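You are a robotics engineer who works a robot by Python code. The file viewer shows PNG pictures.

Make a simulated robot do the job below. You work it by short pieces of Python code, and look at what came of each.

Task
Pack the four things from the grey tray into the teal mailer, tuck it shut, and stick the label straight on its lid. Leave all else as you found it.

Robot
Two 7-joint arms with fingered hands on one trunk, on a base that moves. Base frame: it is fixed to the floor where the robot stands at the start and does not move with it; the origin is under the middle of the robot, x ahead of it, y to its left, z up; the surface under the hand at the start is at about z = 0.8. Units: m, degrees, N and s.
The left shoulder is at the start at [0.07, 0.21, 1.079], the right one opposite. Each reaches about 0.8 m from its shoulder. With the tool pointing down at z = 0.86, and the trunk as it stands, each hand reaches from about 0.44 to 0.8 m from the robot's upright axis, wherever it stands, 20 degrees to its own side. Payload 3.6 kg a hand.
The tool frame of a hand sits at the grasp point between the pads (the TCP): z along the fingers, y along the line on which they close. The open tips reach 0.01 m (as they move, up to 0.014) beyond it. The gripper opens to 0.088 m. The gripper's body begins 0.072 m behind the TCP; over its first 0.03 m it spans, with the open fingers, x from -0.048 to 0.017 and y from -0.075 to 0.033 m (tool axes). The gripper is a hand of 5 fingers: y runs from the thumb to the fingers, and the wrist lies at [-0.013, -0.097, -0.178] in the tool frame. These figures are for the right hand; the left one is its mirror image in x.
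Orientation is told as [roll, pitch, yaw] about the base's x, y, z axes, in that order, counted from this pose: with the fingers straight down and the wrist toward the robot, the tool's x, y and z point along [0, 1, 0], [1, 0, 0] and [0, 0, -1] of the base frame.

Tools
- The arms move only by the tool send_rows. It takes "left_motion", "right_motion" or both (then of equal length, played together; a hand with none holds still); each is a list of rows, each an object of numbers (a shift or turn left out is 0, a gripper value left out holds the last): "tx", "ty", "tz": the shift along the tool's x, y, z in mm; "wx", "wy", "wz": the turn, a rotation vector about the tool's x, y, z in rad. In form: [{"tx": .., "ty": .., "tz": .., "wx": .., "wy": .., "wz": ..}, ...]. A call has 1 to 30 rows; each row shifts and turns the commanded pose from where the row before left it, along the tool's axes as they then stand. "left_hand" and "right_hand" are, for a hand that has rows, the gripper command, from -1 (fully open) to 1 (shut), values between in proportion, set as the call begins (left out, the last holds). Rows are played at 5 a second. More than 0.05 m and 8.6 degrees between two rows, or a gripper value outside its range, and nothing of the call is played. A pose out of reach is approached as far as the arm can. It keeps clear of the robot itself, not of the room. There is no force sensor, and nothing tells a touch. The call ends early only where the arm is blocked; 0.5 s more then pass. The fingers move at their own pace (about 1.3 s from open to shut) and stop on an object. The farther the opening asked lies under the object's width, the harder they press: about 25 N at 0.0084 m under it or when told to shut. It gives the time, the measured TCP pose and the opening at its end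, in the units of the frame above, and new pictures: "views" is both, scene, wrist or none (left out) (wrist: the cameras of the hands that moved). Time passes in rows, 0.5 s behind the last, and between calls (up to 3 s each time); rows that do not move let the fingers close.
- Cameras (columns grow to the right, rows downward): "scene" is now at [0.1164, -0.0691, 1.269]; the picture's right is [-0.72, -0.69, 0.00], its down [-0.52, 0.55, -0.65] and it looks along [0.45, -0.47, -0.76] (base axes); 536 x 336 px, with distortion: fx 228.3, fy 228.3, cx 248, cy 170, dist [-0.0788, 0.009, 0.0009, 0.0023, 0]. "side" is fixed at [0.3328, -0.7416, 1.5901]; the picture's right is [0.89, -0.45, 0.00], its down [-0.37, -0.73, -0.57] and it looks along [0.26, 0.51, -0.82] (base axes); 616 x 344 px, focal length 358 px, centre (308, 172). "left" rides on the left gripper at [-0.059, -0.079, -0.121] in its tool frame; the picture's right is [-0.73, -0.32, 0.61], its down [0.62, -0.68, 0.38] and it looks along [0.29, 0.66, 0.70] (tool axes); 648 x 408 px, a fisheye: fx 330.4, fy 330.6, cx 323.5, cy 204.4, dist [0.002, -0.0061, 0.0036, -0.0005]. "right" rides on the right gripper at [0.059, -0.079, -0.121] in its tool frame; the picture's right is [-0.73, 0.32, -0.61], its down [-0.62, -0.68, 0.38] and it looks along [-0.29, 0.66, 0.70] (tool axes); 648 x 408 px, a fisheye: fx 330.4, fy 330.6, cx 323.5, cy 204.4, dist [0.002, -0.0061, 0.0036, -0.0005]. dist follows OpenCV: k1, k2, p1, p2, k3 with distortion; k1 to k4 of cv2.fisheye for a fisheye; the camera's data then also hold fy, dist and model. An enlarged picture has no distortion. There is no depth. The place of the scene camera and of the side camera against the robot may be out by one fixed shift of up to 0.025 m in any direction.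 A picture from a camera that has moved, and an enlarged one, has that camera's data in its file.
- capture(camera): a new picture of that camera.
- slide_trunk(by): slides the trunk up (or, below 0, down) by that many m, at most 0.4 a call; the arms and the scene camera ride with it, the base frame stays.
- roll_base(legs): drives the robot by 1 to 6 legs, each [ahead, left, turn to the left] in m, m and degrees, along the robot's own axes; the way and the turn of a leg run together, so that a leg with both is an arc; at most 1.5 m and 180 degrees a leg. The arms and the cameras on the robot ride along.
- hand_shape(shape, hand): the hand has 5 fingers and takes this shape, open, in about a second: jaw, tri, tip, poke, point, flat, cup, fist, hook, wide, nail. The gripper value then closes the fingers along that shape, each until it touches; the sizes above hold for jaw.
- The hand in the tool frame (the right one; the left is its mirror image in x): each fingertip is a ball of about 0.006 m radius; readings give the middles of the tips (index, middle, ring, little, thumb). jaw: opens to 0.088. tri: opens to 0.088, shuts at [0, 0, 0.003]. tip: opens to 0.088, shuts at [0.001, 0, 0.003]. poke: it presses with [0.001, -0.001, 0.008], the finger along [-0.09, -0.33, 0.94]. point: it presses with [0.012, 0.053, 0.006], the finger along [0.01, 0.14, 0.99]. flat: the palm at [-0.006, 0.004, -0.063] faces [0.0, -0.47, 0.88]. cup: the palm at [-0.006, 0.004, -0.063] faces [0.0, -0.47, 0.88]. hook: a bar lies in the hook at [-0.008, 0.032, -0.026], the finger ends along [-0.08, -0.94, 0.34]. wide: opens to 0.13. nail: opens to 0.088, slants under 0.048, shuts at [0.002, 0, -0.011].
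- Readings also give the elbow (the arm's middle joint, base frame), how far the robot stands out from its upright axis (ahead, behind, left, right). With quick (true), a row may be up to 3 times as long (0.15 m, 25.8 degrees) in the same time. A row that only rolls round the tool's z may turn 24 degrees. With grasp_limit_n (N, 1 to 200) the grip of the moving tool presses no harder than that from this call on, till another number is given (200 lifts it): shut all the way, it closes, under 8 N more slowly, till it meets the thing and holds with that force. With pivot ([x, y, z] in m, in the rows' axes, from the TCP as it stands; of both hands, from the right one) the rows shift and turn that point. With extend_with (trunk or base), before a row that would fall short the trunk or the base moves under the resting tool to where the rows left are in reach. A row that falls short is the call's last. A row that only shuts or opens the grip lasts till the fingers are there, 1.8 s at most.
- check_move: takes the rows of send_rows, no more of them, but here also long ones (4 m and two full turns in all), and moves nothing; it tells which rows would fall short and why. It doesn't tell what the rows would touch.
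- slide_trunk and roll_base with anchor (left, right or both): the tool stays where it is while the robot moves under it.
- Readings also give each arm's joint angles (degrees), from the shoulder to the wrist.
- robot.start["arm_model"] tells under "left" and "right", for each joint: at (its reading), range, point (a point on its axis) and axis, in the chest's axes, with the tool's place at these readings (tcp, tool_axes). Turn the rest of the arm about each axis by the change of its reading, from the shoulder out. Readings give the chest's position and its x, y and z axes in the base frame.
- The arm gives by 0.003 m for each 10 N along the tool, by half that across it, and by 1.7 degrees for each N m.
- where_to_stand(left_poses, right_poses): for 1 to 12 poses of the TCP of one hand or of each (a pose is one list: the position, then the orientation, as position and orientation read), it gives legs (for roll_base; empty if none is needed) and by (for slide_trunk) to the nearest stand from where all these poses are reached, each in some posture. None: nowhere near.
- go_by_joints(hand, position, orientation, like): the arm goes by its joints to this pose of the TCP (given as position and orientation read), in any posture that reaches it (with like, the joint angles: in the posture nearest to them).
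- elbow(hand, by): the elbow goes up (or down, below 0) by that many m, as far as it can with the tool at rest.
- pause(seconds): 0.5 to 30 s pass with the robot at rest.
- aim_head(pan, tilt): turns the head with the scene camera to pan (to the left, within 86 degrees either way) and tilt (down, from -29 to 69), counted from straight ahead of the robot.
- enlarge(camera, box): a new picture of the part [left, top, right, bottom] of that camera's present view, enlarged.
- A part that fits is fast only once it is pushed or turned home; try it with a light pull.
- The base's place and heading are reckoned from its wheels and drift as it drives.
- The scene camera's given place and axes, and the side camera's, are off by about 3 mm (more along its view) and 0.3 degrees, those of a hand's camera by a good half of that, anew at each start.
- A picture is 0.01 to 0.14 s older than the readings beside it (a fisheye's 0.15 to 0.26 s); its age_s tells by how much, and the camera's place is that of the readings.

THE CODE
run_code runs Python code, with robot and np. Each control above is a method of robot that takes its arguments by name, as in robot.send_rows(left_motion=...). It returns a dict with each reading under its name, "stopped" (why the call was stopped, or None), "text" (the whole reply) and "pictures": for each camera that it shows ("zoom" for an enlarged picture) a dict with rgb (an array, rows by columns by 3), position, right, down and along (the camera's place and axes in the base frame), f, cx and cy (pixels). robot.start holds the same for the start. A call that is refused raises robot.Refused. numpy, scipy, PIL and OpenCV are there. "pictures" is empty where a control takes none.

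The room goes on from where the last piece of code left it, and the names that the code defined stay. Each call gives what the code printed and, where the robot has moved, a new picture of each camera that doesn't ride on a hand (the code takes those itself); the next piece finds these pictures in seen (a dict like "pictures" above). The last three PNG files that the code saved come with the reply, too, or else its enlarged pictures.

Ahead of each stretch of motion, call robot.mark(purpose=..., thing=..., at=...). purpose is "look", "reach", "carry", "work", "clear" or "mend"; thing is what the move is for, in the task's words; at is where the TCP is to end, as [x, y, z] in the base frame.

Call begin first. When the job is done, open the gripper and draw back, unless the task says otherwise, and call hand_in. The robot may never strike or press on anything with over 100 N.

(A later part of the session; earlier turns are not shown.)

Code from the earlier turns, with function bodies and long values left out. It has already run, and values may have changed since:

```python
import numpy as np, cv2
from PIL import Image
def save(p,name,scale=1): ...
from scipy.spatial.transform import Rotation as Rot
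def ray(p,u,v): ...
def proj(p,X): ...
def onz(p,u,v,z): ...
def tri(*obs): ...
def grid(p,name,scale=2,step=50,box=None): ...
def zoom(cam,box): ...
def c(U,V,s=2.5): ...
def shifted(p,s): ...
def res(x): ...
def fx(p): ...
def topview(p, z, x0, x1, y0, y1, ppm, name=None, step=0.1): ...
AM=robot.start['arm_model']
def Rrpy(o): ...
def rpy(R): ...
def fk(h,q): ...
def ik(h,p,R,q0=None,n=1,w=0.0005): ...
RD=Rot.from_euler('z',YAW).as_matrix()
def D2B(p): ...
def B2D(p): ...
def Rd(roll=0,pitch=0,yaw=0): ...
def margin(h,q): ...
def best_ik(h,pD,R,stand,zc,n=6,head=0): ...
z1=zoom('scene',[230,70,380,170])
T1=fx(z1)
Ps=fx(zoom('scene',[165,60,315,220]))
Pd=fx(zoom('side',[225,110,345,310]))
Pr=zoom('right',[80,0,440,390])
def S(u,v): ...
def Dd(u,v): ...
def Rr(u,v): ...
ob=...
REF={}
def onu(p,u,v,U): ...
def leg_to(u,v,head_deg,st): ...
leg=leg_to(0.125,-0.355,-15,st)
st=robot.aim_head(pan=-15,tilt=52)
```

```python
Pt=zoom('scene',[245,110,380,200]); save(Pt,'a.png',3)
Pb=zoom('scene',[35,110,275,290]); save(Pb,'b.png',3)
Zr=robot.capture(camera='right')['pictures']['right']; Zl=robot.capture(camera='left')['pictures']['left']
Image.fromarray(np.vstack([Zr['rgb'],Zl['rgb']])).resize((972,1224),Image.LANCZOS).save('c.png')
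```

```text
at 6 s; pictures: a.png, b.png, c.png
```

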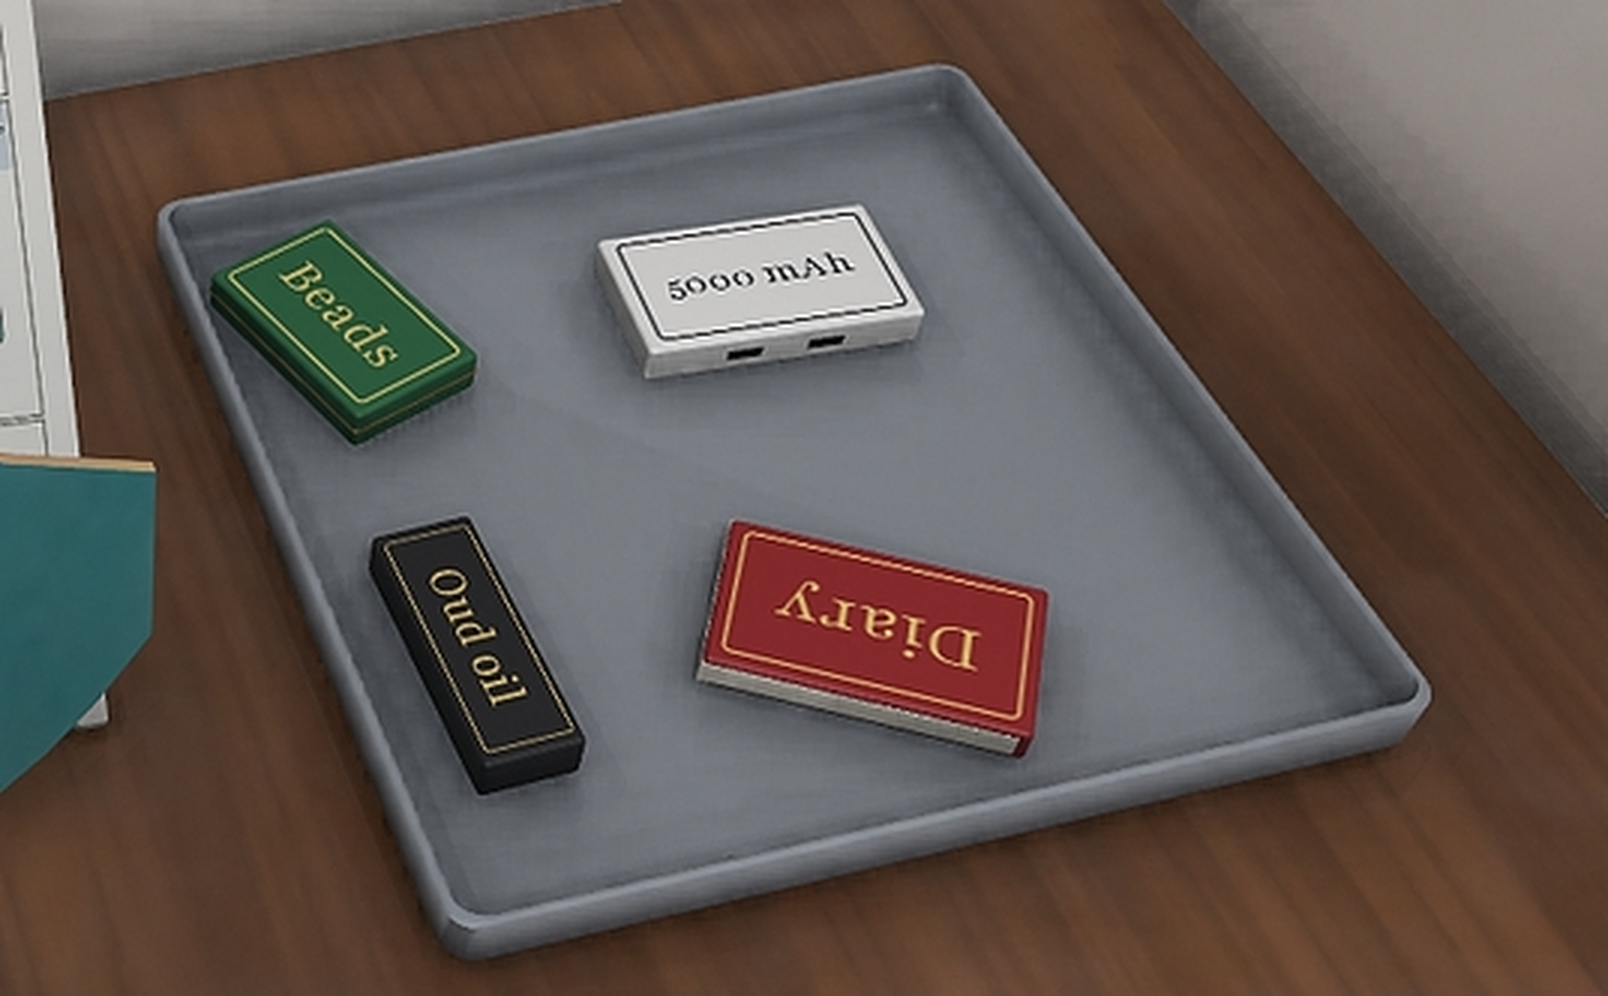

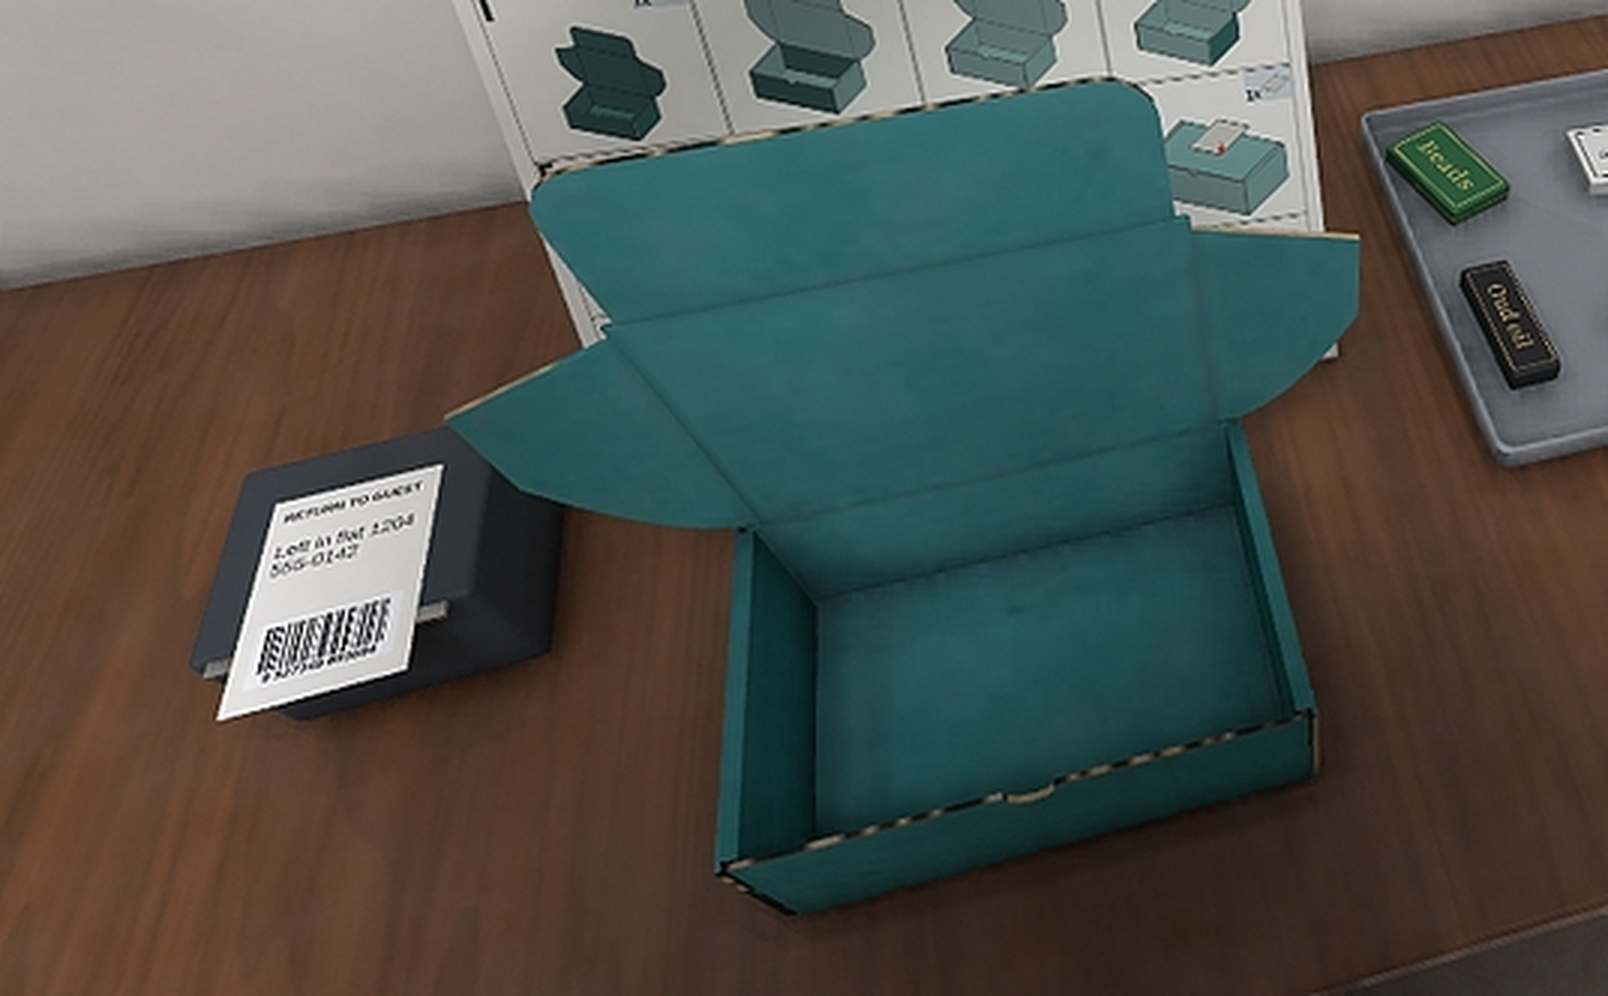

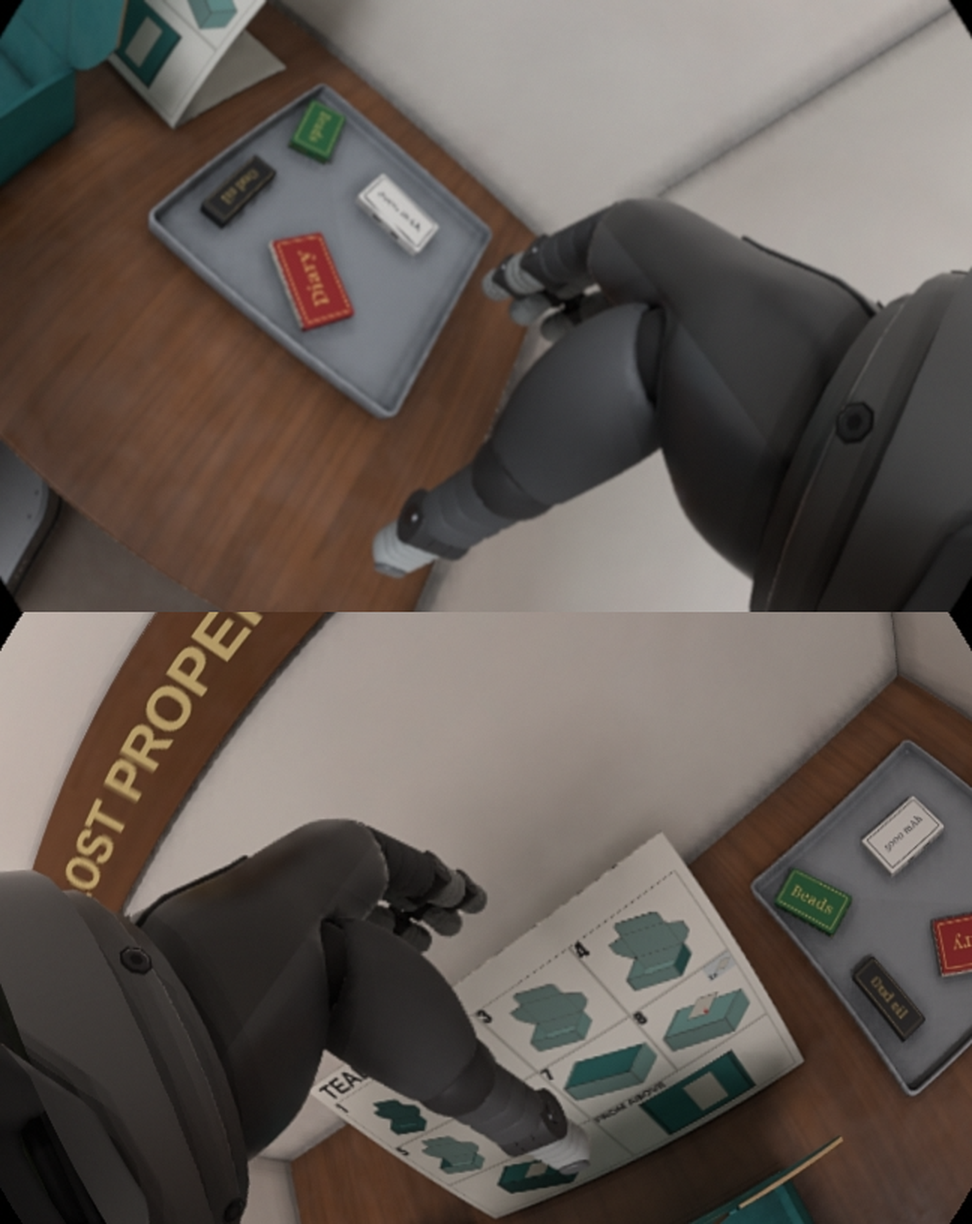

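```python
Qr=zoom('right',[100,50,330,280]); Ql=zoom('left',[495,90,648,325])
save(Qr,'a.png',2); save(Ql,'b.png',2)
print(Qr['rgb'].shape,Ql['rgb'].shape)
```

```text
(648, 648, 3) (648, 648, 3)
at 6 s; pictures: a.png, b.png
```

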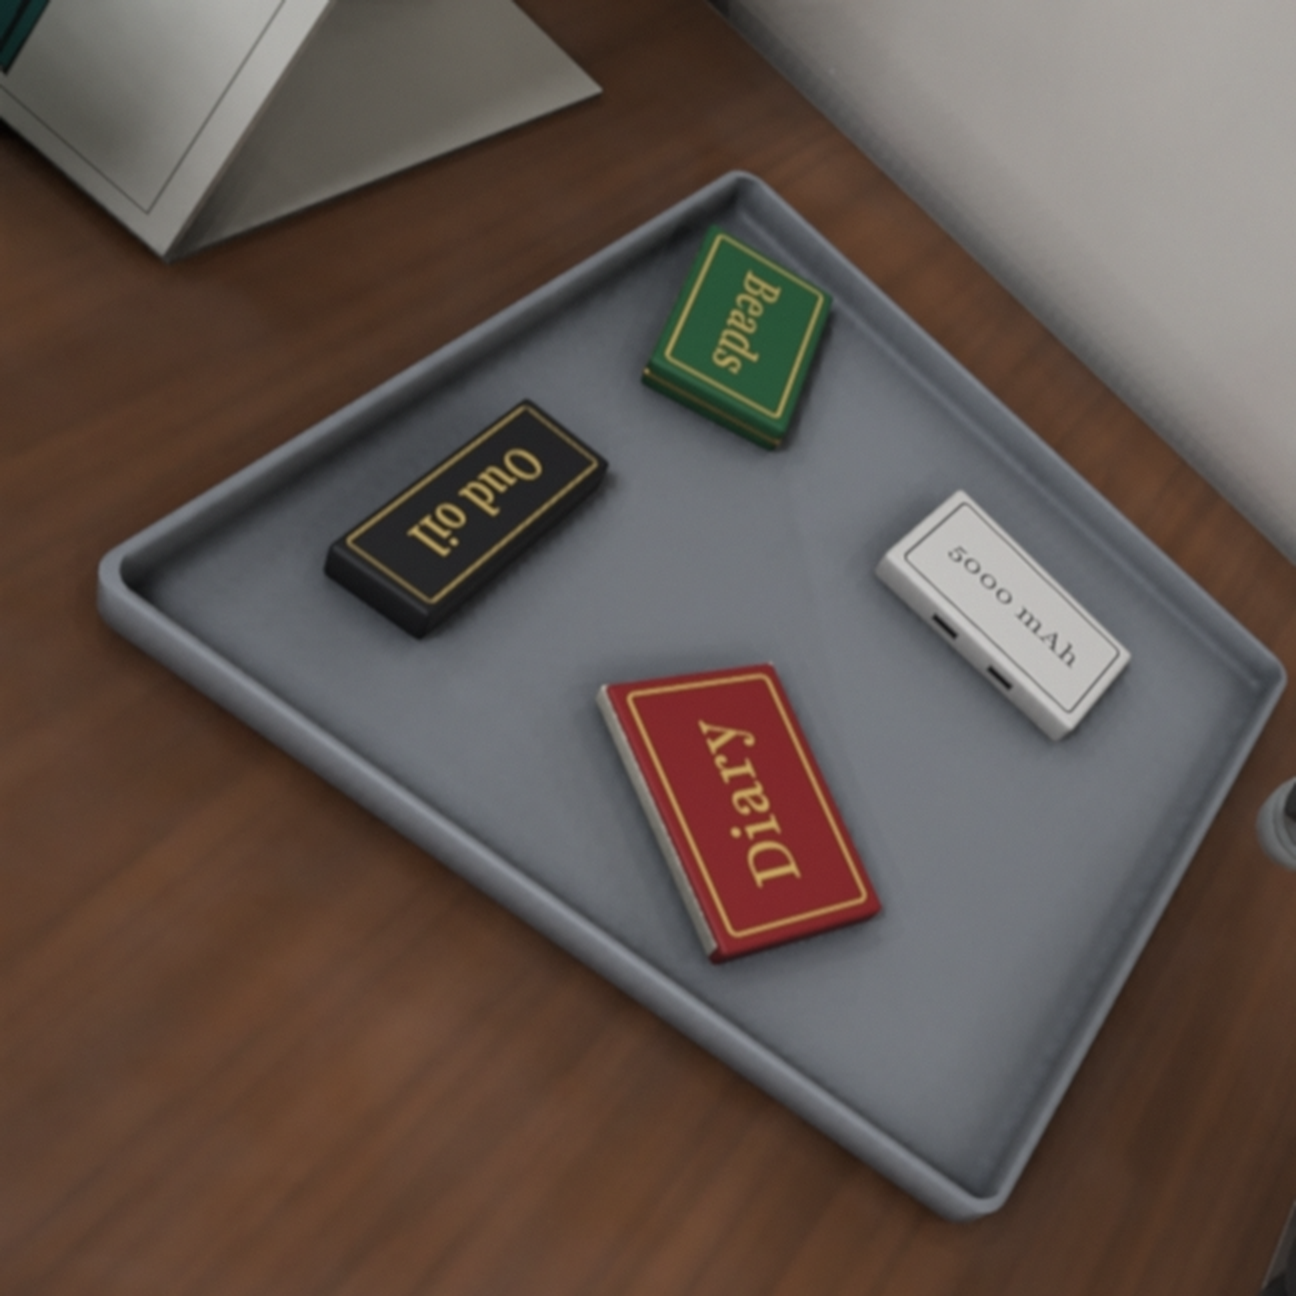

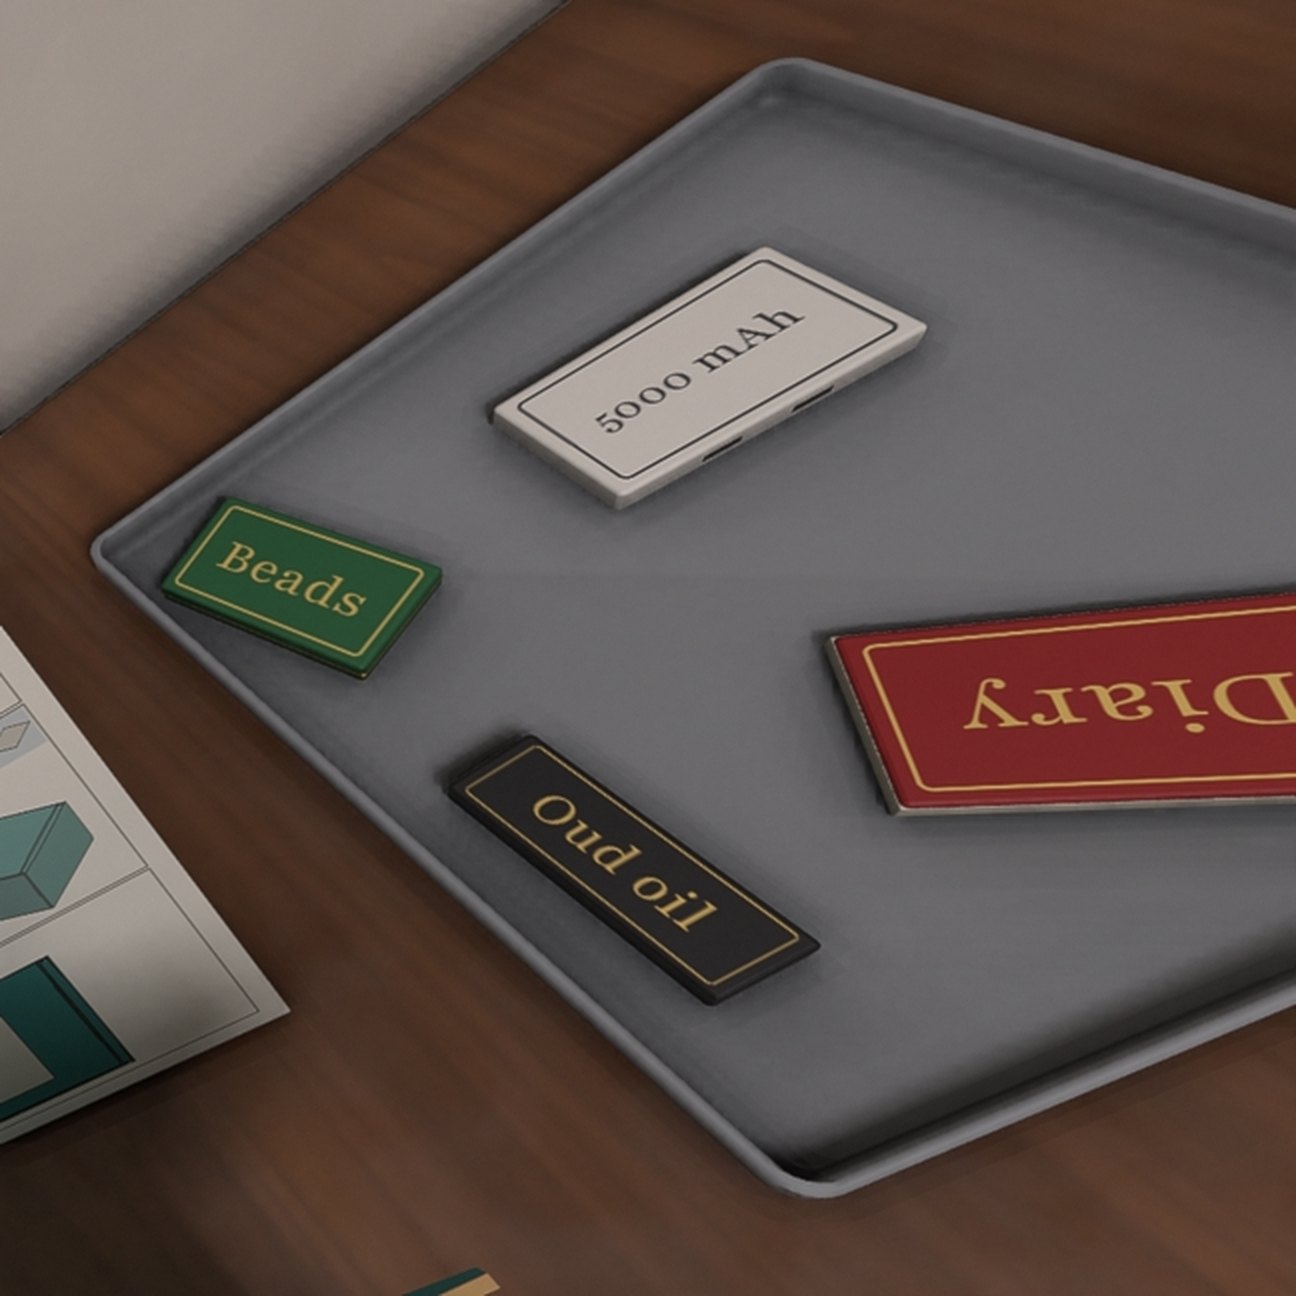

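```python
Pt_=fx(Pt)
def T(u,v): return (Pt_,*c(u,v,3))
def Rr(u,v): return (Qr,*c(u,v,2))
def Ll(u,v): return (Ql,*c(u,v,2))
ob={ # printed frame corners
'oudBL':[T(382,545),Rr(526,405),Ll(464,790)],
'oudBR':[T(463,527),Rr(600,463),Ll(539,743)],
'oudFR':[T(573,731),Rr(430,604),Ll(801,936)],
'oudFL':[T(486,755),Rr(345,543),Ll(714,985)],
'beadBL':[T(222,273),Rr(719,234),Ll(175,580)],
'beadBR':[T(327,228),Rr(826,297),Ll(231,505)],
'beadFR':[T(462,353),Rr(777,418),Ll(426,573)],
'beadFL':[T(358,404),Rr(664,356),Ll(361,657)],
'bankBL':[T(614,246),Rr(964,502),Ll(516,406)],
'bankBR':[T(854,212),Rr(1120,656),Ll(764,260)],
'bankFR':[T(909,303),Rr(1069,714),Ll(898,328)],
'bankFL':[T(659,341),Rr(903,556),Ll(625,479)],
'diaBL':[T(745,531),Rr(767,673),Ll(863,646)],
'diaFL':[T(720,650),Rr(628,693),Ll(920,791)],
'diaBR':[T(1035,594),Rr(868,900)],
'diaFR':[T(1021,722),Rr(729,937)],
'dia_topFL':[T(705,660),Rr(608,686),Ll(899,807)],
'dia_botFL':[T(698,680),Rr(597,693),Ll(893,815)],
'bank_botFL':[T(645,378),Rr(877,570),Ll(617,510)],
'bank_botFR':[T(918,340),Rr(1057,741)],
'oud_botFL':[T(480,795),Rr(325,572),Ll(711,1005)],
'bead_botFL':[T(357,444),Rr(642,379),Ll(363,682)],
'shBR':[Rr(166,260),Ll(290,1011)],
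}
TH={}
for k,o in ob.items():
    X,e=tri(*o); TH[k]=B2D(X); hh=[a for a in o if a[0] is not Pt_]
    print(k,B2D(X),e, B2D(tri(*hh)[0]) if len(hh)>1 else '')
Pb_=fx(Pb)
for nm,uv in (('A',(714,872)),('C',(1319,710)),('E',(737,531)),('wLtip',(446,420)),('wRtip',(1359,239)),('lBL',(218,720)),('lBR',(406,669)),('lTR',(443,465)),('lidTL',(602,326)),('G',(1233,502)),('F',(819,602))):
    print(nm,B2D(onz(Pb_,*c(*uv,3),REF[nm][2]))-REF[nm])
```

```text
oudBL [ 0.7101 -0.5971  0.8223] [0.0002, 0.0016, 0.0018] [ 0.7101 -0.5971  0.8226]
oudBR [ 0.7115 -0.6241  0.8217] [0.0007, 0.0014, 0.0021] [ 0.7111 -0.6244  0.8228]
oudFR [ 0.6309 -0.6271  0.8209] [0.0005, 0.0024, 0.0022] [ 0.6311 -0.6269  0.8203]
oudFL [ 0.6295 -0.6005  0.8209] [0.0003, 0.0024, 0.0024] [ 0.6296 -0.6004  0.8209]
beadBL [ 0.8348 -0.5854  0.8228] [0.0016, 0.0019, 0.0028] [ 0.8335 -0.5862  0.8241]
beadBR [ 0.849  -0.625   0.8219] [0.0004, 0.0006, 0.0009] [ 0.8489 -0.6251  0.8224]
beadFR [ 0.7807 -0.6481  0.8225] [0.0002, 0.0011, 0.0012] [ 0.7808 -0.648   0.8226]
beadFL [ 0.767  -0.6091  0.8229] [0.0006, 0.0016, 0.0021] [ 0.7665 -0.6095  0.8236]
bankBL [ 0.816  -0.7154  0.8212] [0.0003, 0.0012, 0.0011] [ 0.8159 -0.7155  0.8212]
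bankBR [ 0.8112 -0.8007  0.82  ] [0.0011, 0.001, 0.0001] [ 0.8113 -0.801   0.8189]
bankFR [ 0.7661 -0.7975  0.8208] [0.0011, 0.0008, 0.0007] [ 0.7667 -0.7974  0.8194]
bankFL [ 0.7716 -0.7128  0.8206] [0.0003, 0.001, 0.0012] [ 0.7715 -0.7128  0.8209]
diaBL [ 0.6904 -0.707   0.8184] [0.0003, 0.0012, 0.0011] [ 0.6905 -0.7069  0.8181]
diaFL [ 0.6503 -0.6813  0.8172] [0.0006, 0.0012, 0.0011] [ 0.6506 -0.681   0.8168]
diaBR [ 0.6419 -0.7782  0.8216] [0.001, 0.001] 
diaFR [ 0.6002 -0.7515  0.822 ] [0.0006, 0.0006] 
dia_topFL [ 0.6491 -0.6756  0.8155] [0.0013, 0.0014, 0.0012] [ 0.6497 -0.6751  0.8143]
dia_botFL [ 0.6481 -0.6744  0.809 ] [0.0015, 0.0016, 0.0017] [ 0.6488 -0.6738  0.8091]
bank_botFL [ 0.7678 -0.7084  0.8085] [0.0004, 0.0004, 0.0005] [ 0.768  -0.7083  0.8087]
bank_botFR [ 0.7584 -0.8006  0.8116] [0.0002, 0.0002] 
oud_botFL [ 0.626  -0.5991  0.8067] [0.0005, 0.0021, 0.0021] [ 0.6262 -0.5988  0.8066]
bead_botFL [ 0.7624 -0.6071  0.8102] [0.0008, 0.0011, 0.0012] [ 0.7628 -0.6068  0.8102]
shBR [ 0.6783 -0.5032  0.806 ] [0.0022, 0.0022] [ 0.6783 -0.5032  0.806 ]
A [-0.0002 -0.0013  0.    ]
C [ 0.0003 -0.0035  0.    ]
E [-0.0004 -0.0031  0.    ]
wLtip [-0.0024 -0.0031  0.    ]
wRtip [-0.0034 -0.0015  0.    ]
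lBL [-0.0008 -0.0038  0.    ]
lBR [-0.0003 -0.0021  0.    ]
lTR [-0.0025 -0.0033  0.    ]
lidTL [-0.001  -0.0013  0.    ]
G [-0.0002 -0.0018  0.    ]
F [-0.0019 -0.0028  0.    ]
at 6 s; pictures: none, as the robot has not moved
```

```python
CMD={}
def meas(h,s=None):
    s=s or st
    return B2D(s[h+'_position']), RD.T@Rrpy(s[h+'_orientation'])
def sync(h=None):
    for k in ([h] if h else ['left','right']): CMD[k]=meas(k)
sync()
def dense(start,wps,v=0.04,w=7.0):
    # wps: list of (p,R[,v]) ; returns knots in row-time
    ts=[0]; P=[np.array(start[0])]; Q=[Rot.from_matrix(start[1])]
    for wp in wps:
        p=np.array(wp[0],float) if wp[0] is not None else P[-1]; R=Rot.from_matrix(wp[1]) if wp[1] is not None else Q[-1]
        vv=wp[2] if len(wp)>2 else v
        d=max(np.linalg.norm(p-P[-1])/vv,np.degrees((Q[-1].inv()*R).magnitude())/w,1e-3)
        if len(wp)>3: d=wp[3]
        ts.append(ts[-1]+d); P.append(p); Q.append(R)
    return np.array(ts),np.array(P),Q
from scipy.spatial.transform import Slerp
from scipy.ndimage import uniform_filter1d
def sample(kn,n=None,sm=2.0):
    ts,P,Q=kn; T=ts[-1]
    if n is None: n=int(np.ceil(T+sm-1e-6))
    k=20; tt=np.arange(0,n*k+1)/k
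    s=np.clip((tt-sm/2)/(n-sm)*T,0,T)
    p=np.stack([np.interp(s,ts,P[:,i]) for i in range(3)],-1)
    q=Slerp(ts,Rot.concatenate(Q))(s).as_quat()
    for i in range(1,len(q)):
        if q[i]@q[i-1]<0: q[i]=-q[i]
    if sm>0:
        m=int(sm*k)|1
        p=uniform_filter1d(p,m,axis=0,mode='nearest'); q=uniform_filter1d(q,m,axis=0,mode='nearest')
    out=[(p[i*k],Rot.from_quat(q[i*k]).as_matrix()) for i in range(1,n+1)]
    out[-1]=(P[-1],Q[-1].as_matrix())
    return out
def torows(start,poses):
    p0,R0_=start; rows=[]
    for p,R in poses:
        t=R0_.T@(p-p0)*1000; w=Rot.from_matrix(R0_.T@R).as_rotvec()
        rows.append(dict(tx=float(t[0]),ty=float(t[1]),tz=float(t[2]),wx=float(w[0]),wy=float(w[1]),wz=float(w[2])))
        p0,R0_=p,R
    return rows
def gv(w,full=0.088): return float(np.clip(1-2*w/full,-1,1))
def plan(left=None,right=None,sm=2.0,v=0.04,w=7.0,nmin=1):
    kn={h:dense(CMD[h],x,v,w) for h,x in (('left',left),('right',right)) if x is not None}
    n=max([int(np.ceil(k[0][-1]+sm-1e-6)) for k in kn.values()]+[nmin])
    return {h:sample(k,n,sm) for h,k in kn.items()}
def report(hs=('left','right')):
    for h in hs:
        p,R=meas(h); e=p-CMD[h][0]; a=np.degrees(Rot.from_matrix(R@CMD[h][1].T).as_rotvec())
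        print(h,'p',p,'rpy',rpy(R).round(1),'err mm',(e*1000).round(1),'deg',a.round(1),'w',st[h+'_width'],'q',st[h+'_joint angles'],'elb',B2D(st[h+'_elbow']).round(3))
    print('t',st['t'],'stopped',st['stopped'],'chest z',st['chest position'][2])
def play(pl,lg=None,rg=None,views=None,quiet=False,**kw):
    global st
    n=len(next(iter(pl.values())))
    for i in range(0,n,30):
        a=dict(kw)
        for h,ps in pl.items(): a[h+'_motion']=torows(CMD[h],ps[i:i+30])
        if lg is not None: a['left_hand']=lg
        if rg is not None: a['right_hand']=rg
        if views and i+30>=n: a['views']=views
        st=robot.send_rows(**a)
        for h,ps in pl.items(): CMD[h]=ps[i:i+30][-1]
        if st['stopped']:
            print('STOPPED',st['text']); break
    if not quiet: print('rows',n); report(list(pl))
    return st
def go(left=None,right=None,lg=None,rg=None,sm=2.0,v=0.04,w=7.0,nmin=1,**kw):
    return play(plan(left,right,sm,v,w,nmin),lg,rg,**kw)
def grip(h,g,**kw):
    return play({h:[CMD[h]]},**{('lg' if h=='left' else 'rg'):g},**kw)
def chk(left=None,right=None):
    a={}
    for h,x in (('left',left),('right',right)):
        if x is not None: a[h+'_motion']=torows(CMD[h],[(np.array(w[0],float),w[1]) for w in x])
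    r=robot.check_move(**a); print(r['text']); return r
def mark(purpose,thing,pD): robot.mark(purpose=purpose,thing=thing,at=[float(a) for a in D2B(pD)])
def tips(h):
    p,R=meas(h); return p+np.array(st[h+'_fingertips'])@R.T
G={'bank':((0.791,-0.7566),-3.5,0.052),'diary':((0.6457,-0.7295),-32.7,0.055),'beads':((0.808,-0.617),19,0.079),'oud':((0.6705,-0.612),92.3,0.032)}
def gp(k,z): return (np.array([*G[k][0],z]),Rd(0,0,G[k][1]))
box0=lambda v,z,y=0:(np.array([0.515,v,z]),Rd(0,0,y))
r=chk(right=[gp('bank',0.9),gp('bank',0.824),gp('bank',0.9),box0(-0.56,0.94),box0(-0.34,0.94),box0(-0.34,0.824),box0(-0.34,0.94),box0(-0.56,0.94),gp('diary',0.9),gp('diary',0.824)])
print(r.keys())
r=chk(right=[gp('beads',0.9),gp('beads',0.824),gp('beads',0.9),box0(-0.58,0.94),box0(-0.255,0.94),box0(-0.255,0.824),box0(-0.255,0.94),box0(-0.56,0.94,45),gp('oud',0.9),gp('oud',0.824)])
```

```text
right hand would fall short: row 1, 2, 3, 4, 5, 6, 7, 8, 10 (row 1: joint 1 at its end (1 is at the shoulder); short by 0.034 m and 0.0 degrees; another posture of the arm reaches the last pose; with extend_with the robot looks for a place from which the rows are in reach)
right fingertips at the last pose, as now bent (base frame): [[0.472, -0.904, 0.822], [0.463, -0.914, 0.821], [0.452, -0.923, 0.824], [0.441, -0.931, 0.84], [0.402, -0.834, 0.823]]
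dict_keys(['stopped', 'text', 'right hand would fall short', 'right fingertips at the last pose, as now bent (base frame)', 'pictures'])
right hand would fall short: row 1, 2, 3, 4, 5, 6, 7, 8, 9, 10 (row 1: joint 1, 2 at its end (1 is at the shoulder); short by 0.053 m and 2.0 degrees; another posture of the arm reaches the last pose; with extend_with the robot looks for a place from which the rows are in reach)
right fingertips at the last pose, as now bent (base frame): [[0.496, -0.715, 0.822], [0.51, -0.717, 0.821], [0.524, -0.72, 0.824], [0.536, -0.725, 0.84], [0.479, -0.813, 0.823]]
at 6 s; pictures: scene, side
```

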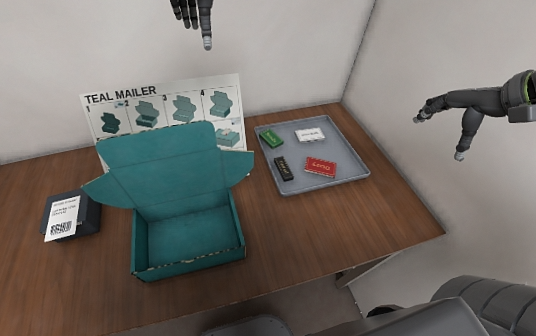

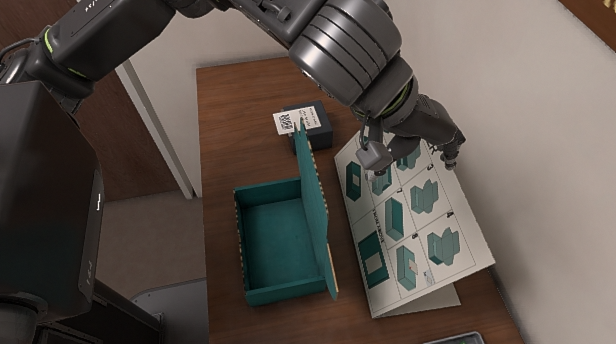

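```python
def chest():
    return B2D(st['chest position']), RD.T@np.array(st['chest axes']).T
def toC(p,R,ch=None):
    o,A=ch or chest(); return A.T@(np.array(p)-o),A.T@R
def fastfk(h,q):
    m=AMn[h]; R=np.eye(3); t=np.zeros(3); pts=np.zeros((7,3)); ax=np.zeros((7,3))
    for i in range(7):
        a=m['axis'][i]; p=m['point'][i]; pts[i]=R@p+t; ax[i]=R@a
        th=np.radians(q[i]-m['at'][i]); K=m['K'][i]
        Ri=np.eye(3)+np.sin(th)*K+(1-np.cos(th))*K@K
        t=R@(p-Ri@p)+t; R=R@Ri
    return R@m['tcp']+t,R@m['T'],pts,ax
AMn={}
for h in AM:
    m=AM[h]; ax=np.array(m['axis']); ax/=np.linalg.norm(ax,axis=1)[:,None]
    AMn[h]=dict(axis=ax,point=np.array(m['point']),at=np.array(m['at']),tcp=np.array(m['tcp']),T=Rot.from_matrix(np.array(m['tool_axes']).T).as_matrix(),K=[np.array([[0,-a[2],a[1]],[a[2],0,-a[0]],[-a[1],a[0],0]]) for a in ax],rng=np.array(m['range']))
def jac(P,pts,ax): return np.vstack([np.cross(ax,P-pts).T,ax.T])
def newton(h,q,p,R,it=40):
    q=np.array(q,float)
    for _ in range(it):
        P,Q,pts,ax=fastfk(h,q); e=np.concatenate([p-P,0.3*Rot.from_matrix(R@Q.T).as_rotvec()])
        if np.linalg.norm(e)<2e-5: return q,True
        J=jac(P,pts,ax); J[3:]*=0.3
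        dq=J.T@np.linalg.solve(J@J.T+1e-5*np.eye(6),e); dq*=min(1,0.3/np.abs(dq).max()); q+=np.degrees(dq)
    return q,False
def wrap(q): return (q+180)%360-180
def family(h,pD,RD_,ch=None,seeds=8):
    p,R=toC(pD,RD_,ch); out=[]; rng=np.random.default_rng(1); lo,hi=AMn[h]['rng'].T
    for s_ in range(seeds):
        q,ok=newton(h,rng.uniform(lo,hi),p,R,80)
        if not ok: continue
        q=wrap(q)
        if q[3]<0: continue
        if out and np.abs(wrap(np.array(out)-q)).max(1).min()<8: continue
        nprev=None; q0=q.copy()
        for k in range(260):
            P,Q,pts,ax=fastfk(h,q); n=np.linalg.svd(jac(P,pts,ax))[2][-1]
            if nprev is not None and n@nprev<0: n=-n
            nprev=n; q,ok=newton(h,q+5*n,p,R)
            if not ok: break
            out.append(wrap(q))
            if k>10 and np.abs(wrap(q-q0)).max()<4: break
    return np.array(out)
def show(h,nm,pD,R,ch=None,seeds=14,top=5):
    F=family(h,pD,R,ch,seeds); o,A=ch or chest()
    if len(F)==0: print(nm,'out of reach'); return
    lo,hi=AMn[h]['rng'].T; mg=np.minimum(F-lo,hi-F).min(1); F=F[mg>1]; mg=mg[mg>1]
    print(nm,len(F)); shown=[]
    for i in np.argsort(-mg):
        if all(np.abs(F[i]-s_).max()>40 for s_ in shown):
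            shown.append(F[i]); print('   m%3d'%mg[i],F[i].round(),'elb',(o+A@fastfk(h,F[i])[2][3]).round(2))
            if len(shown)>=top: break
show('right','bank hi',*gp('bank',0.88)); show('right','bank',*gp('bank',0.824)); show('right','diary',*gp('diary',0.824)); show('right','beads',*gp('beads',0.824)); show('right','oud',*gp('oud',0.824))
show('right','oud0',gp('oud',0.824)[0],Rd(0,0,2))
show('right','box hi',*box0(-0.34,0.94)); show('right','box',*box0(-0.34,0.824)); show('right','box2 hi',*box0(-0.255,0.94)); show('right','box2',*box0(-0.255,0.824))
```

```text
bank hi 142
   m 45 [ 79.  49. -99.  57.  81. -36.  20.] elb [ 0.42 -0.78  1.15]
   m 31 [ 58.  46. -56.  57.  59. -50.  12.] elb [ 0.4  -0.77  1.09]
   m 21 [ 91.  -1. 125.  57. 109.  42. 107.] elb [ 0.51 -0.58  1.19]
   m 21 [ 90.  -2. 123.  57. -69. -43. -72.] elb [ 0.51 -0.58  1.18]
   m 18 [ 45.  32. -15.  57.  35. -63.  -2.] elb [ 0.41 -0.72  1.03]
bank 135
   m 46 [ 66.  44. -86.  48.  77. -33.  14.] elb [ 0.42 -0.76  1.1 ]
   m 34 [ 50.  38. -43.  48.  52. -46.   4.] elb [ 0.41 -0.74  1.05]
   m 23 [ 81.   1. 120.  48. -64. -40. -71.] elb [ 0.5  -0.59  1.13]
   m 23 [ 81.   1. 120.  48. 117.  41. 110.] elb [ 0.5  -0.59  1.13]
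   m 23 [ 43.  23.   1.  48.  24. -57. -13.] elb [ 0.41 -0.68  1.01]
diary 117
   m 26 [  83.   63. -118.  100.   34.  -55.  100.] elb [ 0.36 -0.83  1.17]
   m 18 [  88.   62. -125.  100. -145.   53.  -77.] elb [ 0.37 -0.82  1.18]
   m 18 [ 51.  65. -77. 100.  30. -63.  86.] elb [ 0.32 -0.83  1.11]
   m 15 [  57.   66.  -84.  100. -149.   61.  -92.] elb [ 0.33 -0.83  1.12]
   m  9 [ 21.  55. -35. 100.  23. -71.  68.] elb [ 0.29 -0.8   1.03]
beads 138
   m 47 [ 70.  34. -91.  50.  88. -33.  -4.] elb [ 0.45 -0.71  1.11]
   m 33 [ 54.  30. -50.  50.  60. -47. -10.] elb [ 0.43 -0.69  1.05]
   m 21 [ 45.  16. -10.  50.  33. -60. -25.] elb [ 0.43 -0.64  1.01]
   m 16 [  45.   16.  -11.   50. -146.   59.  156.] elb [ 0.43 -0.64  1.01]
   m 15 [ 51.  -6.  42.  50.  -7. -65. -51.] elb [ 0.45 -0.55  1.02]
oud 58
   m 24 [  83.   42. -120.   60.  -31.   56.   78.] elb [ 0.44 -0.75  1.15]
   m 22 [  78.   44. -111.   60.  140.  -59.  -98.] elb [ 0.43 -0.75  1.14]
   m 12 [ 62.  45. -79.  60. -64.  68.  90.] elb [ 0.41 -0.76  1.09]
   m  8 [ 57.  43. -68.  60. 108. -72. -88.] elb [ 0.41 -0.75  1.08]
   m  2 [ 91.  -2. 141.  60.  82.  78.  32.] elb [ 0.51 -0.57  1.18]
oud0 100
   m 38 [  77.   56. -109.  100.   35.  -43.   73.] elb [ 0.39 -0.8   1.14]
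   m 28 [ 46.  56. -69. 100.  35. -53.  53.] elb [ 0.35 -0.8   1.07]
   m 19 [  68.   57.  -98.  100. -144.   46. -113.] elb [ 0.38 -0.8   1.12]
   m 17 [  38.   53.  -58.  100. -147.   56. -132.] elb [ 0.34 -0.79  1.05]
   m 14 [ 20.  39. -26. 100.  27. -66.  28.] elb [ 0.31 -0.74  0.97]
box hi 32
   m 15 [ 121.   -1. -131.  128.   57.  -63.  139.] elb [ 0.47 -0.54  1.34]
   m 15 [ 119.    1. -130.  128. -123.   66.  -43.] elb [ 0.48 -0.55  1.33]
box 25
   m  9 [  96.   -0. -136.  117.   39.  -71.  140.] elb [ 0.5  -0.54  1.21]
   m  9 [  98.   -2. -138.  117. -140.   70.  -38.] elb [ 0.5  -0.53  1.22]
   m  3 [-13. -19. -30. 117. -36. -77.  17.] elb [ 0.16 -0.45  0.92]
   m  3 [ -14.  -20.  -30.  117.  144.   76. -164.] elb [ 0.15 -0.45  0.92]
box2 hi 21
   m 12 [ 114.  -10. -122.  113. -115.   69.  -48.] elb [ 0.47 -0.48  1.31]
   m 12 [ 114.  -10. -122.  113.   65.  -69.  132.] elb [ 0.48 -0.48  1.31]
box2 16
   m  9 [  93.  -13. -131.  103.   49.  -72.  135.] elb [ 0.49 -0.47  1.2 ]
   m  9 [  95.  -14. -132.  103. -130.   70.  -44.] elb [ 0.49 -0.47  1.2 ]
at 6 s; pictures: none, as the robot has not moved
```

```python
o,A=chest()
qa=np.array(st['right_joint angles'])
for qb in ([79,49,-99,57,81,-36,20],[45,32,-15,57,35,-63,-2]):
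    for t in np.linspace(0,1,9):
        q=qa+(np.array(qb)-qa)*t; P,Q,pts,_=fastfk('right',q)
        print(round(t,2),'tcp',(o+A@P).round(2),'rpy',rpy(A@Q).round(),'elb',(o+A@pts[3]).round(2),'wr',(o+A@pts[5]).round(2))
for wps in ([((0.56,-0.76,1.0),Rd(0,-25,0)),((0.70,-0.755,0.93),Rd(0,-15,0)),gp('bank',0.88)],
            [((0.52,-0.74,1.02),Rd(0,-30,0)),((0.66,-0.74,0.95),Rd(0,-30,0)),gp('bank',0.88)],
            [((0.50,-0.76,0.95),Rd(0,0,0)),((0.62,-0.74,0.9),Rd(0,-10,0)),gp('bank',0.88)]):
    chk(right=wps+[gp('bank',0.824),gp('bank',0.9),box0(-0.58,0.94),box0(-0.34,0.94),box0(-0.34,0.824)])
print(Rd(0,-25,0))
```

```text
0.0 tcp [ 0.46 -0.79  1.11] rpy [-0.  0.  1.] elb [ 0.1  -0.85  1.15] wr [ 0.36 -0.81  1.29]
0.12 tcp [ 0.49 -0.8   1.06] rpy [14. -1. -4.] elb [ 0.12 -0.85  1.11] wr [ 0.39 -0.85  1.23]
0.25 tcp [ 0.54 -0.79  1.01] rpy [26.  1. -6.] elb [ 0.16 -0.84  1.07] wr [ 0.43 -0.87  1.16]
0.38 tcp [ 0.59 -0.75  0.95] rpy [34.  3. -6.] elb [ 0.2  -0.83  1.05] wr [ 0.49 -0.85  1.1 ]
0.5 tcp [ 0.63 -0.7   0.91] rpy [37.  6. -4.] elb [ 0.25 -0.82  1.03] wr [ 0.54 -0.82  1.05]
0.62 tcp [ 0.67 -0.66  0.87] rpy [35.  8. -1.] elb [ 0.3  -0.81  1.04] wr [ 0.59 -0.78  1.02]
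0.75 tcp [ 0.71 -0.65  0.85] rpy [28.  8. -0.] elb [ 0.35 -0.79  1.06] wr [ 0.64 -0.74  1.01]
0.88 tcp [ 0.75 -0.68  0.84] rpy [16.  6. -1.] elb [ 0.39 -0.78  1.1 ] wr [ 0.67 -0.74  1.02]
1.0 tcp [ 0.79 -0.76  0.88] rpy [ 0.  0. -4.] elb [ 0.42 -0.78  1.15] wr [ 0.7  -0.76  1.06]
0.0 tcp [ 0.46 -0.79  1.11] rpy [-0.  0.  1.] elb [ 0.1  -0.85  1.15] wr [ 0.36 -0.81  1.29]
0.12 tcp [ 0.47 -0.85  1.09] rpy [ 5. -4. -9.] elb [ 0.11 -0.85  1.11] wr [ 0.36 -0.86  1.26]
0.25 tcp [ 0.49 -0.9   1.05] rpy [ 11.  -5. -17.] elb [ 0.12 -0.83  1.07] wr [ 0.37 -0.91  1.21]
0.38 tcp [ 0.52 -0.92  0.99] rpy [ 15.  -4. -22.] elb [ 0.15 -0.82  1.04] wr [ 0.39 -0.93  1.15]
0.5 tcp [ 0.56 -0.91  0.93] rpy [ 18.  -2. -23.] elb [ 0.19 -0.81  1.01] wr [ 0.44 -0.93  1.1 ]
0.62 tcp [ 0.61 -0.88  0.89] rpy [ 18.   0. -21.] elb [ 0.24 -0.79  0.99] wr [ 0.5  -0.91  1.05]
0.75 tcp [ 0.67 -0.84  0.86] rpy [ 16.   2. -16.] elb [ 0.3  -0.77  0.99] wr [ 0.57 -0.87  1.03]
0.88 tcp [ 0.73 -0.79  0.85] rpy [ 10.   2. -10.] elb [ 0.35 -0.74  1.  ] wr [ 0.63 -0.82  1.03]
1.0 tcp [ 0.79 -0.76  0.88] rpy [ 0.  0. -4.] elb [ 0.41 -0.72  1.03] wr [ 0.69 -0.76  1.06]
right hand would fall short: row 6, 7 (row 6: joint 4, 6 at its end (1 is at the shoulder); short by 0.005 m and 0.0 degrees; another posture of the arm reaches the last pose; with extend_with the robot looks for a place from which the rows are in reach)
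right fingertips at the last pose, as now bent (base frame): [[0.46, -0.469, 0.822], [0.457, -0.483, 0.821], [0.453, -0.496, 0.824], [0.448, -0.508, 0.84], [0.363, -0.448, 0.823]]
right hand would fall short: row 6, 7 (row 6: joint 4, 6 at its end (1 is at the shoulder); short by 0.003 m and 0.0 degrees; another posture of the arm reaches the last pose; with extend_with the robot looks for a place from which the rows are in reach)
right fingertips at the last pose, as now bent (base frame): [[0.459, -0.469, 0.822], [0.457, -0.482, 0.821], [0.453, -0.496, 0.824], [0.448, -0.508, 0.84], [0.362, -0.448, 0.823]]
right hand would fall short: row 6, 7 (row 6: joint 4, 6 at its end (1 is at the shoulder); short by 0.005 m and 0.0 degrees; another posture of the arm reaches the last pose; with extend_with the robot looks for a place from which the rows are in reach)
right fingertips at the last pose, as now bent (base frame): [[0.46, -0.469, 0.822], [0.457, -0.482, 0.821], [0.453, -0.496, 0.824], [0.448, -0.508, 0.84], [0.363, -0.448, 0.823]]
[[ 0.      0.9063  0.4226]
 [ 1.      0.      0.    ]
 [ 0.      0.4226 -0.9063]]
at 6 s; pictures: scene, side
```

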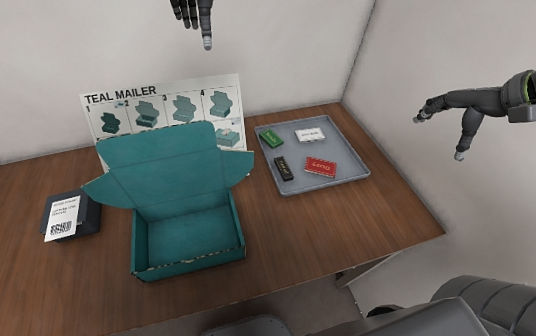

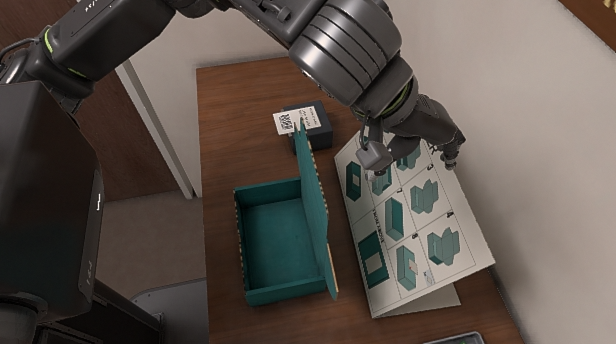

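```python
pre=[((0.56,-0.76,1.0),Rd(0,-25,0)),((0.70,-0.755,0.93),Rd(0,-15,0)),gp('bank',0.88),gp('bank',0.824),gp('bank',0.88)]
def short(r): 
    return [v for k,v in r.items() if 'fall short' in k]
def chk(left=None,right=None):
    a={}
    for h,x in (('left',left),('right',right)):
        if x is not None: a[h+'_motion']=torows(CMD[h],[(np.array(w[0],float),w[1]) for w in x])
    r=robot.check_move(**a); print(' | '.join(l for l in r['text'].split('\n') if 'fingertips' not in l)); return r
for y1,y2 in ((20,0),(35,0),(35,15),(50,25)):
    print(y1,y2)
    chk(right=pre+[((0.56,-0.66,0.925),Rd(0,0,y1*0.7)),((0.52,-0.54,0.93),Rd(0,0,y1)),((0.515,-0.34,0.93),Rd(0,0,y2)),((0.515,-0.34,0.824),Rd(0,0,y2)),((0.515,-0.34,0.93),Rd(0,0,y2)),((0.52,-0.54,0.93),Rd(0,0,y1)),gp('diary',0.88),gp('diary',0.824),gp('diary',0.88),((0.52,-0.54,0.93),Rd(0,0,y1)),((0.515,-0.255,0.93),Rd(0,0,y2)),((0.515,-0.255,0.824),Rd(0,0,y2))])
```

```text
20 0
every row is in reach
35 0
every row is in reach
35 15
every row is in reach
50 25
every row is in reach
at 6 s; pictures: scene, side
```

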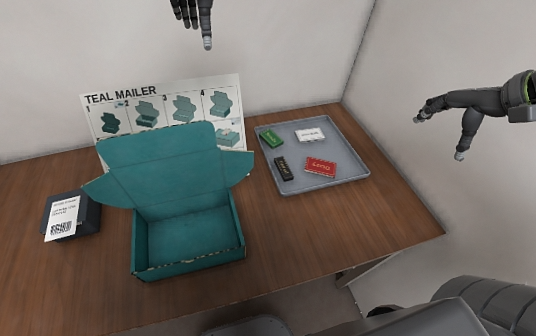

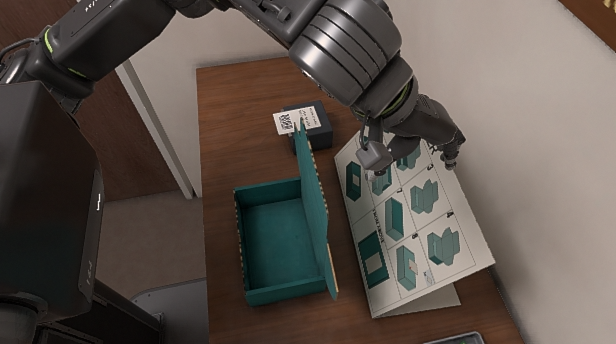

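```python
Lw=[((0.66,-0.15,1.20),Rd(-40,0,0)),((0.61,-0.02,1.08),Rd(-80,0,0))]
Rw=[((0.56,-0.76,1.0),Rd(0,-22,0)),((0.70,-0.755,0.93),Rd(0,-13,-2)),gp('bank',0.865)]
r=chk(left=Lw,right=Rw)
if 'every row' in r['text']:
    mark('reach','power bank',Rw[-1][0])
    go(left=Lw,right=Rw,rg=gv(0.072),views='wrist')
    print(st['right_fingertips']); print(tips('right'))
    Qr=zoom('right',[200,100,480,400]); save(Qr,'a.png',1.5)
```

```text
Traceback (most recent call last):
  File "code20", line 4, in <module>
    r=chk(left=Lw,right=Rw)
  File "code19", line 9, in chk
    r=robot.check_move(**a); print(' | '.join(l for l in r['text'].split('\n') if 'fingertips' not in l)); return r
Refused: give rows for one hand, or as many for the one as for the other
at 6 s; pictures: none, as the robot has not moved
```

```python
def chkp(pl):
    n=len(next(iter(pl.values()))); idx=np.unique(np.round(np.linspace(0,n-1,min(n,30))).astype(int))
    r=robot.check_move(**{h+'_motion':torows(CMD[h],[ps[i] for i in idx]) for h,ps in pl.items()})
    print(' | '.join(l for l in r['text'].split('\n') if 'fingertips' not in l)); return 'every row is in reach' in r['text']
pl=plan(left=Lw,right=Rw)
if chkp(pl):
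    mark('reach','power bank',Rw[-1][0])
    play(pl,rg=gv(0.072),views='wrist')
    print(st['right_fingertips']); print(tips('right'))
    Qr=zoom('right',[200,100,480,400]); save(Qr,'a.png',1.5)
```

```text
left hand would fall short: row 13 (row 13: joint 5 at its end (1 is at the shoulder); short by 0.008 m and 2.0 degrees; another posture of the arm reaches the last pose; with extend_with the robot looks for a place from which the rows are in reach)
at 6 s; pictures: scene, side
```

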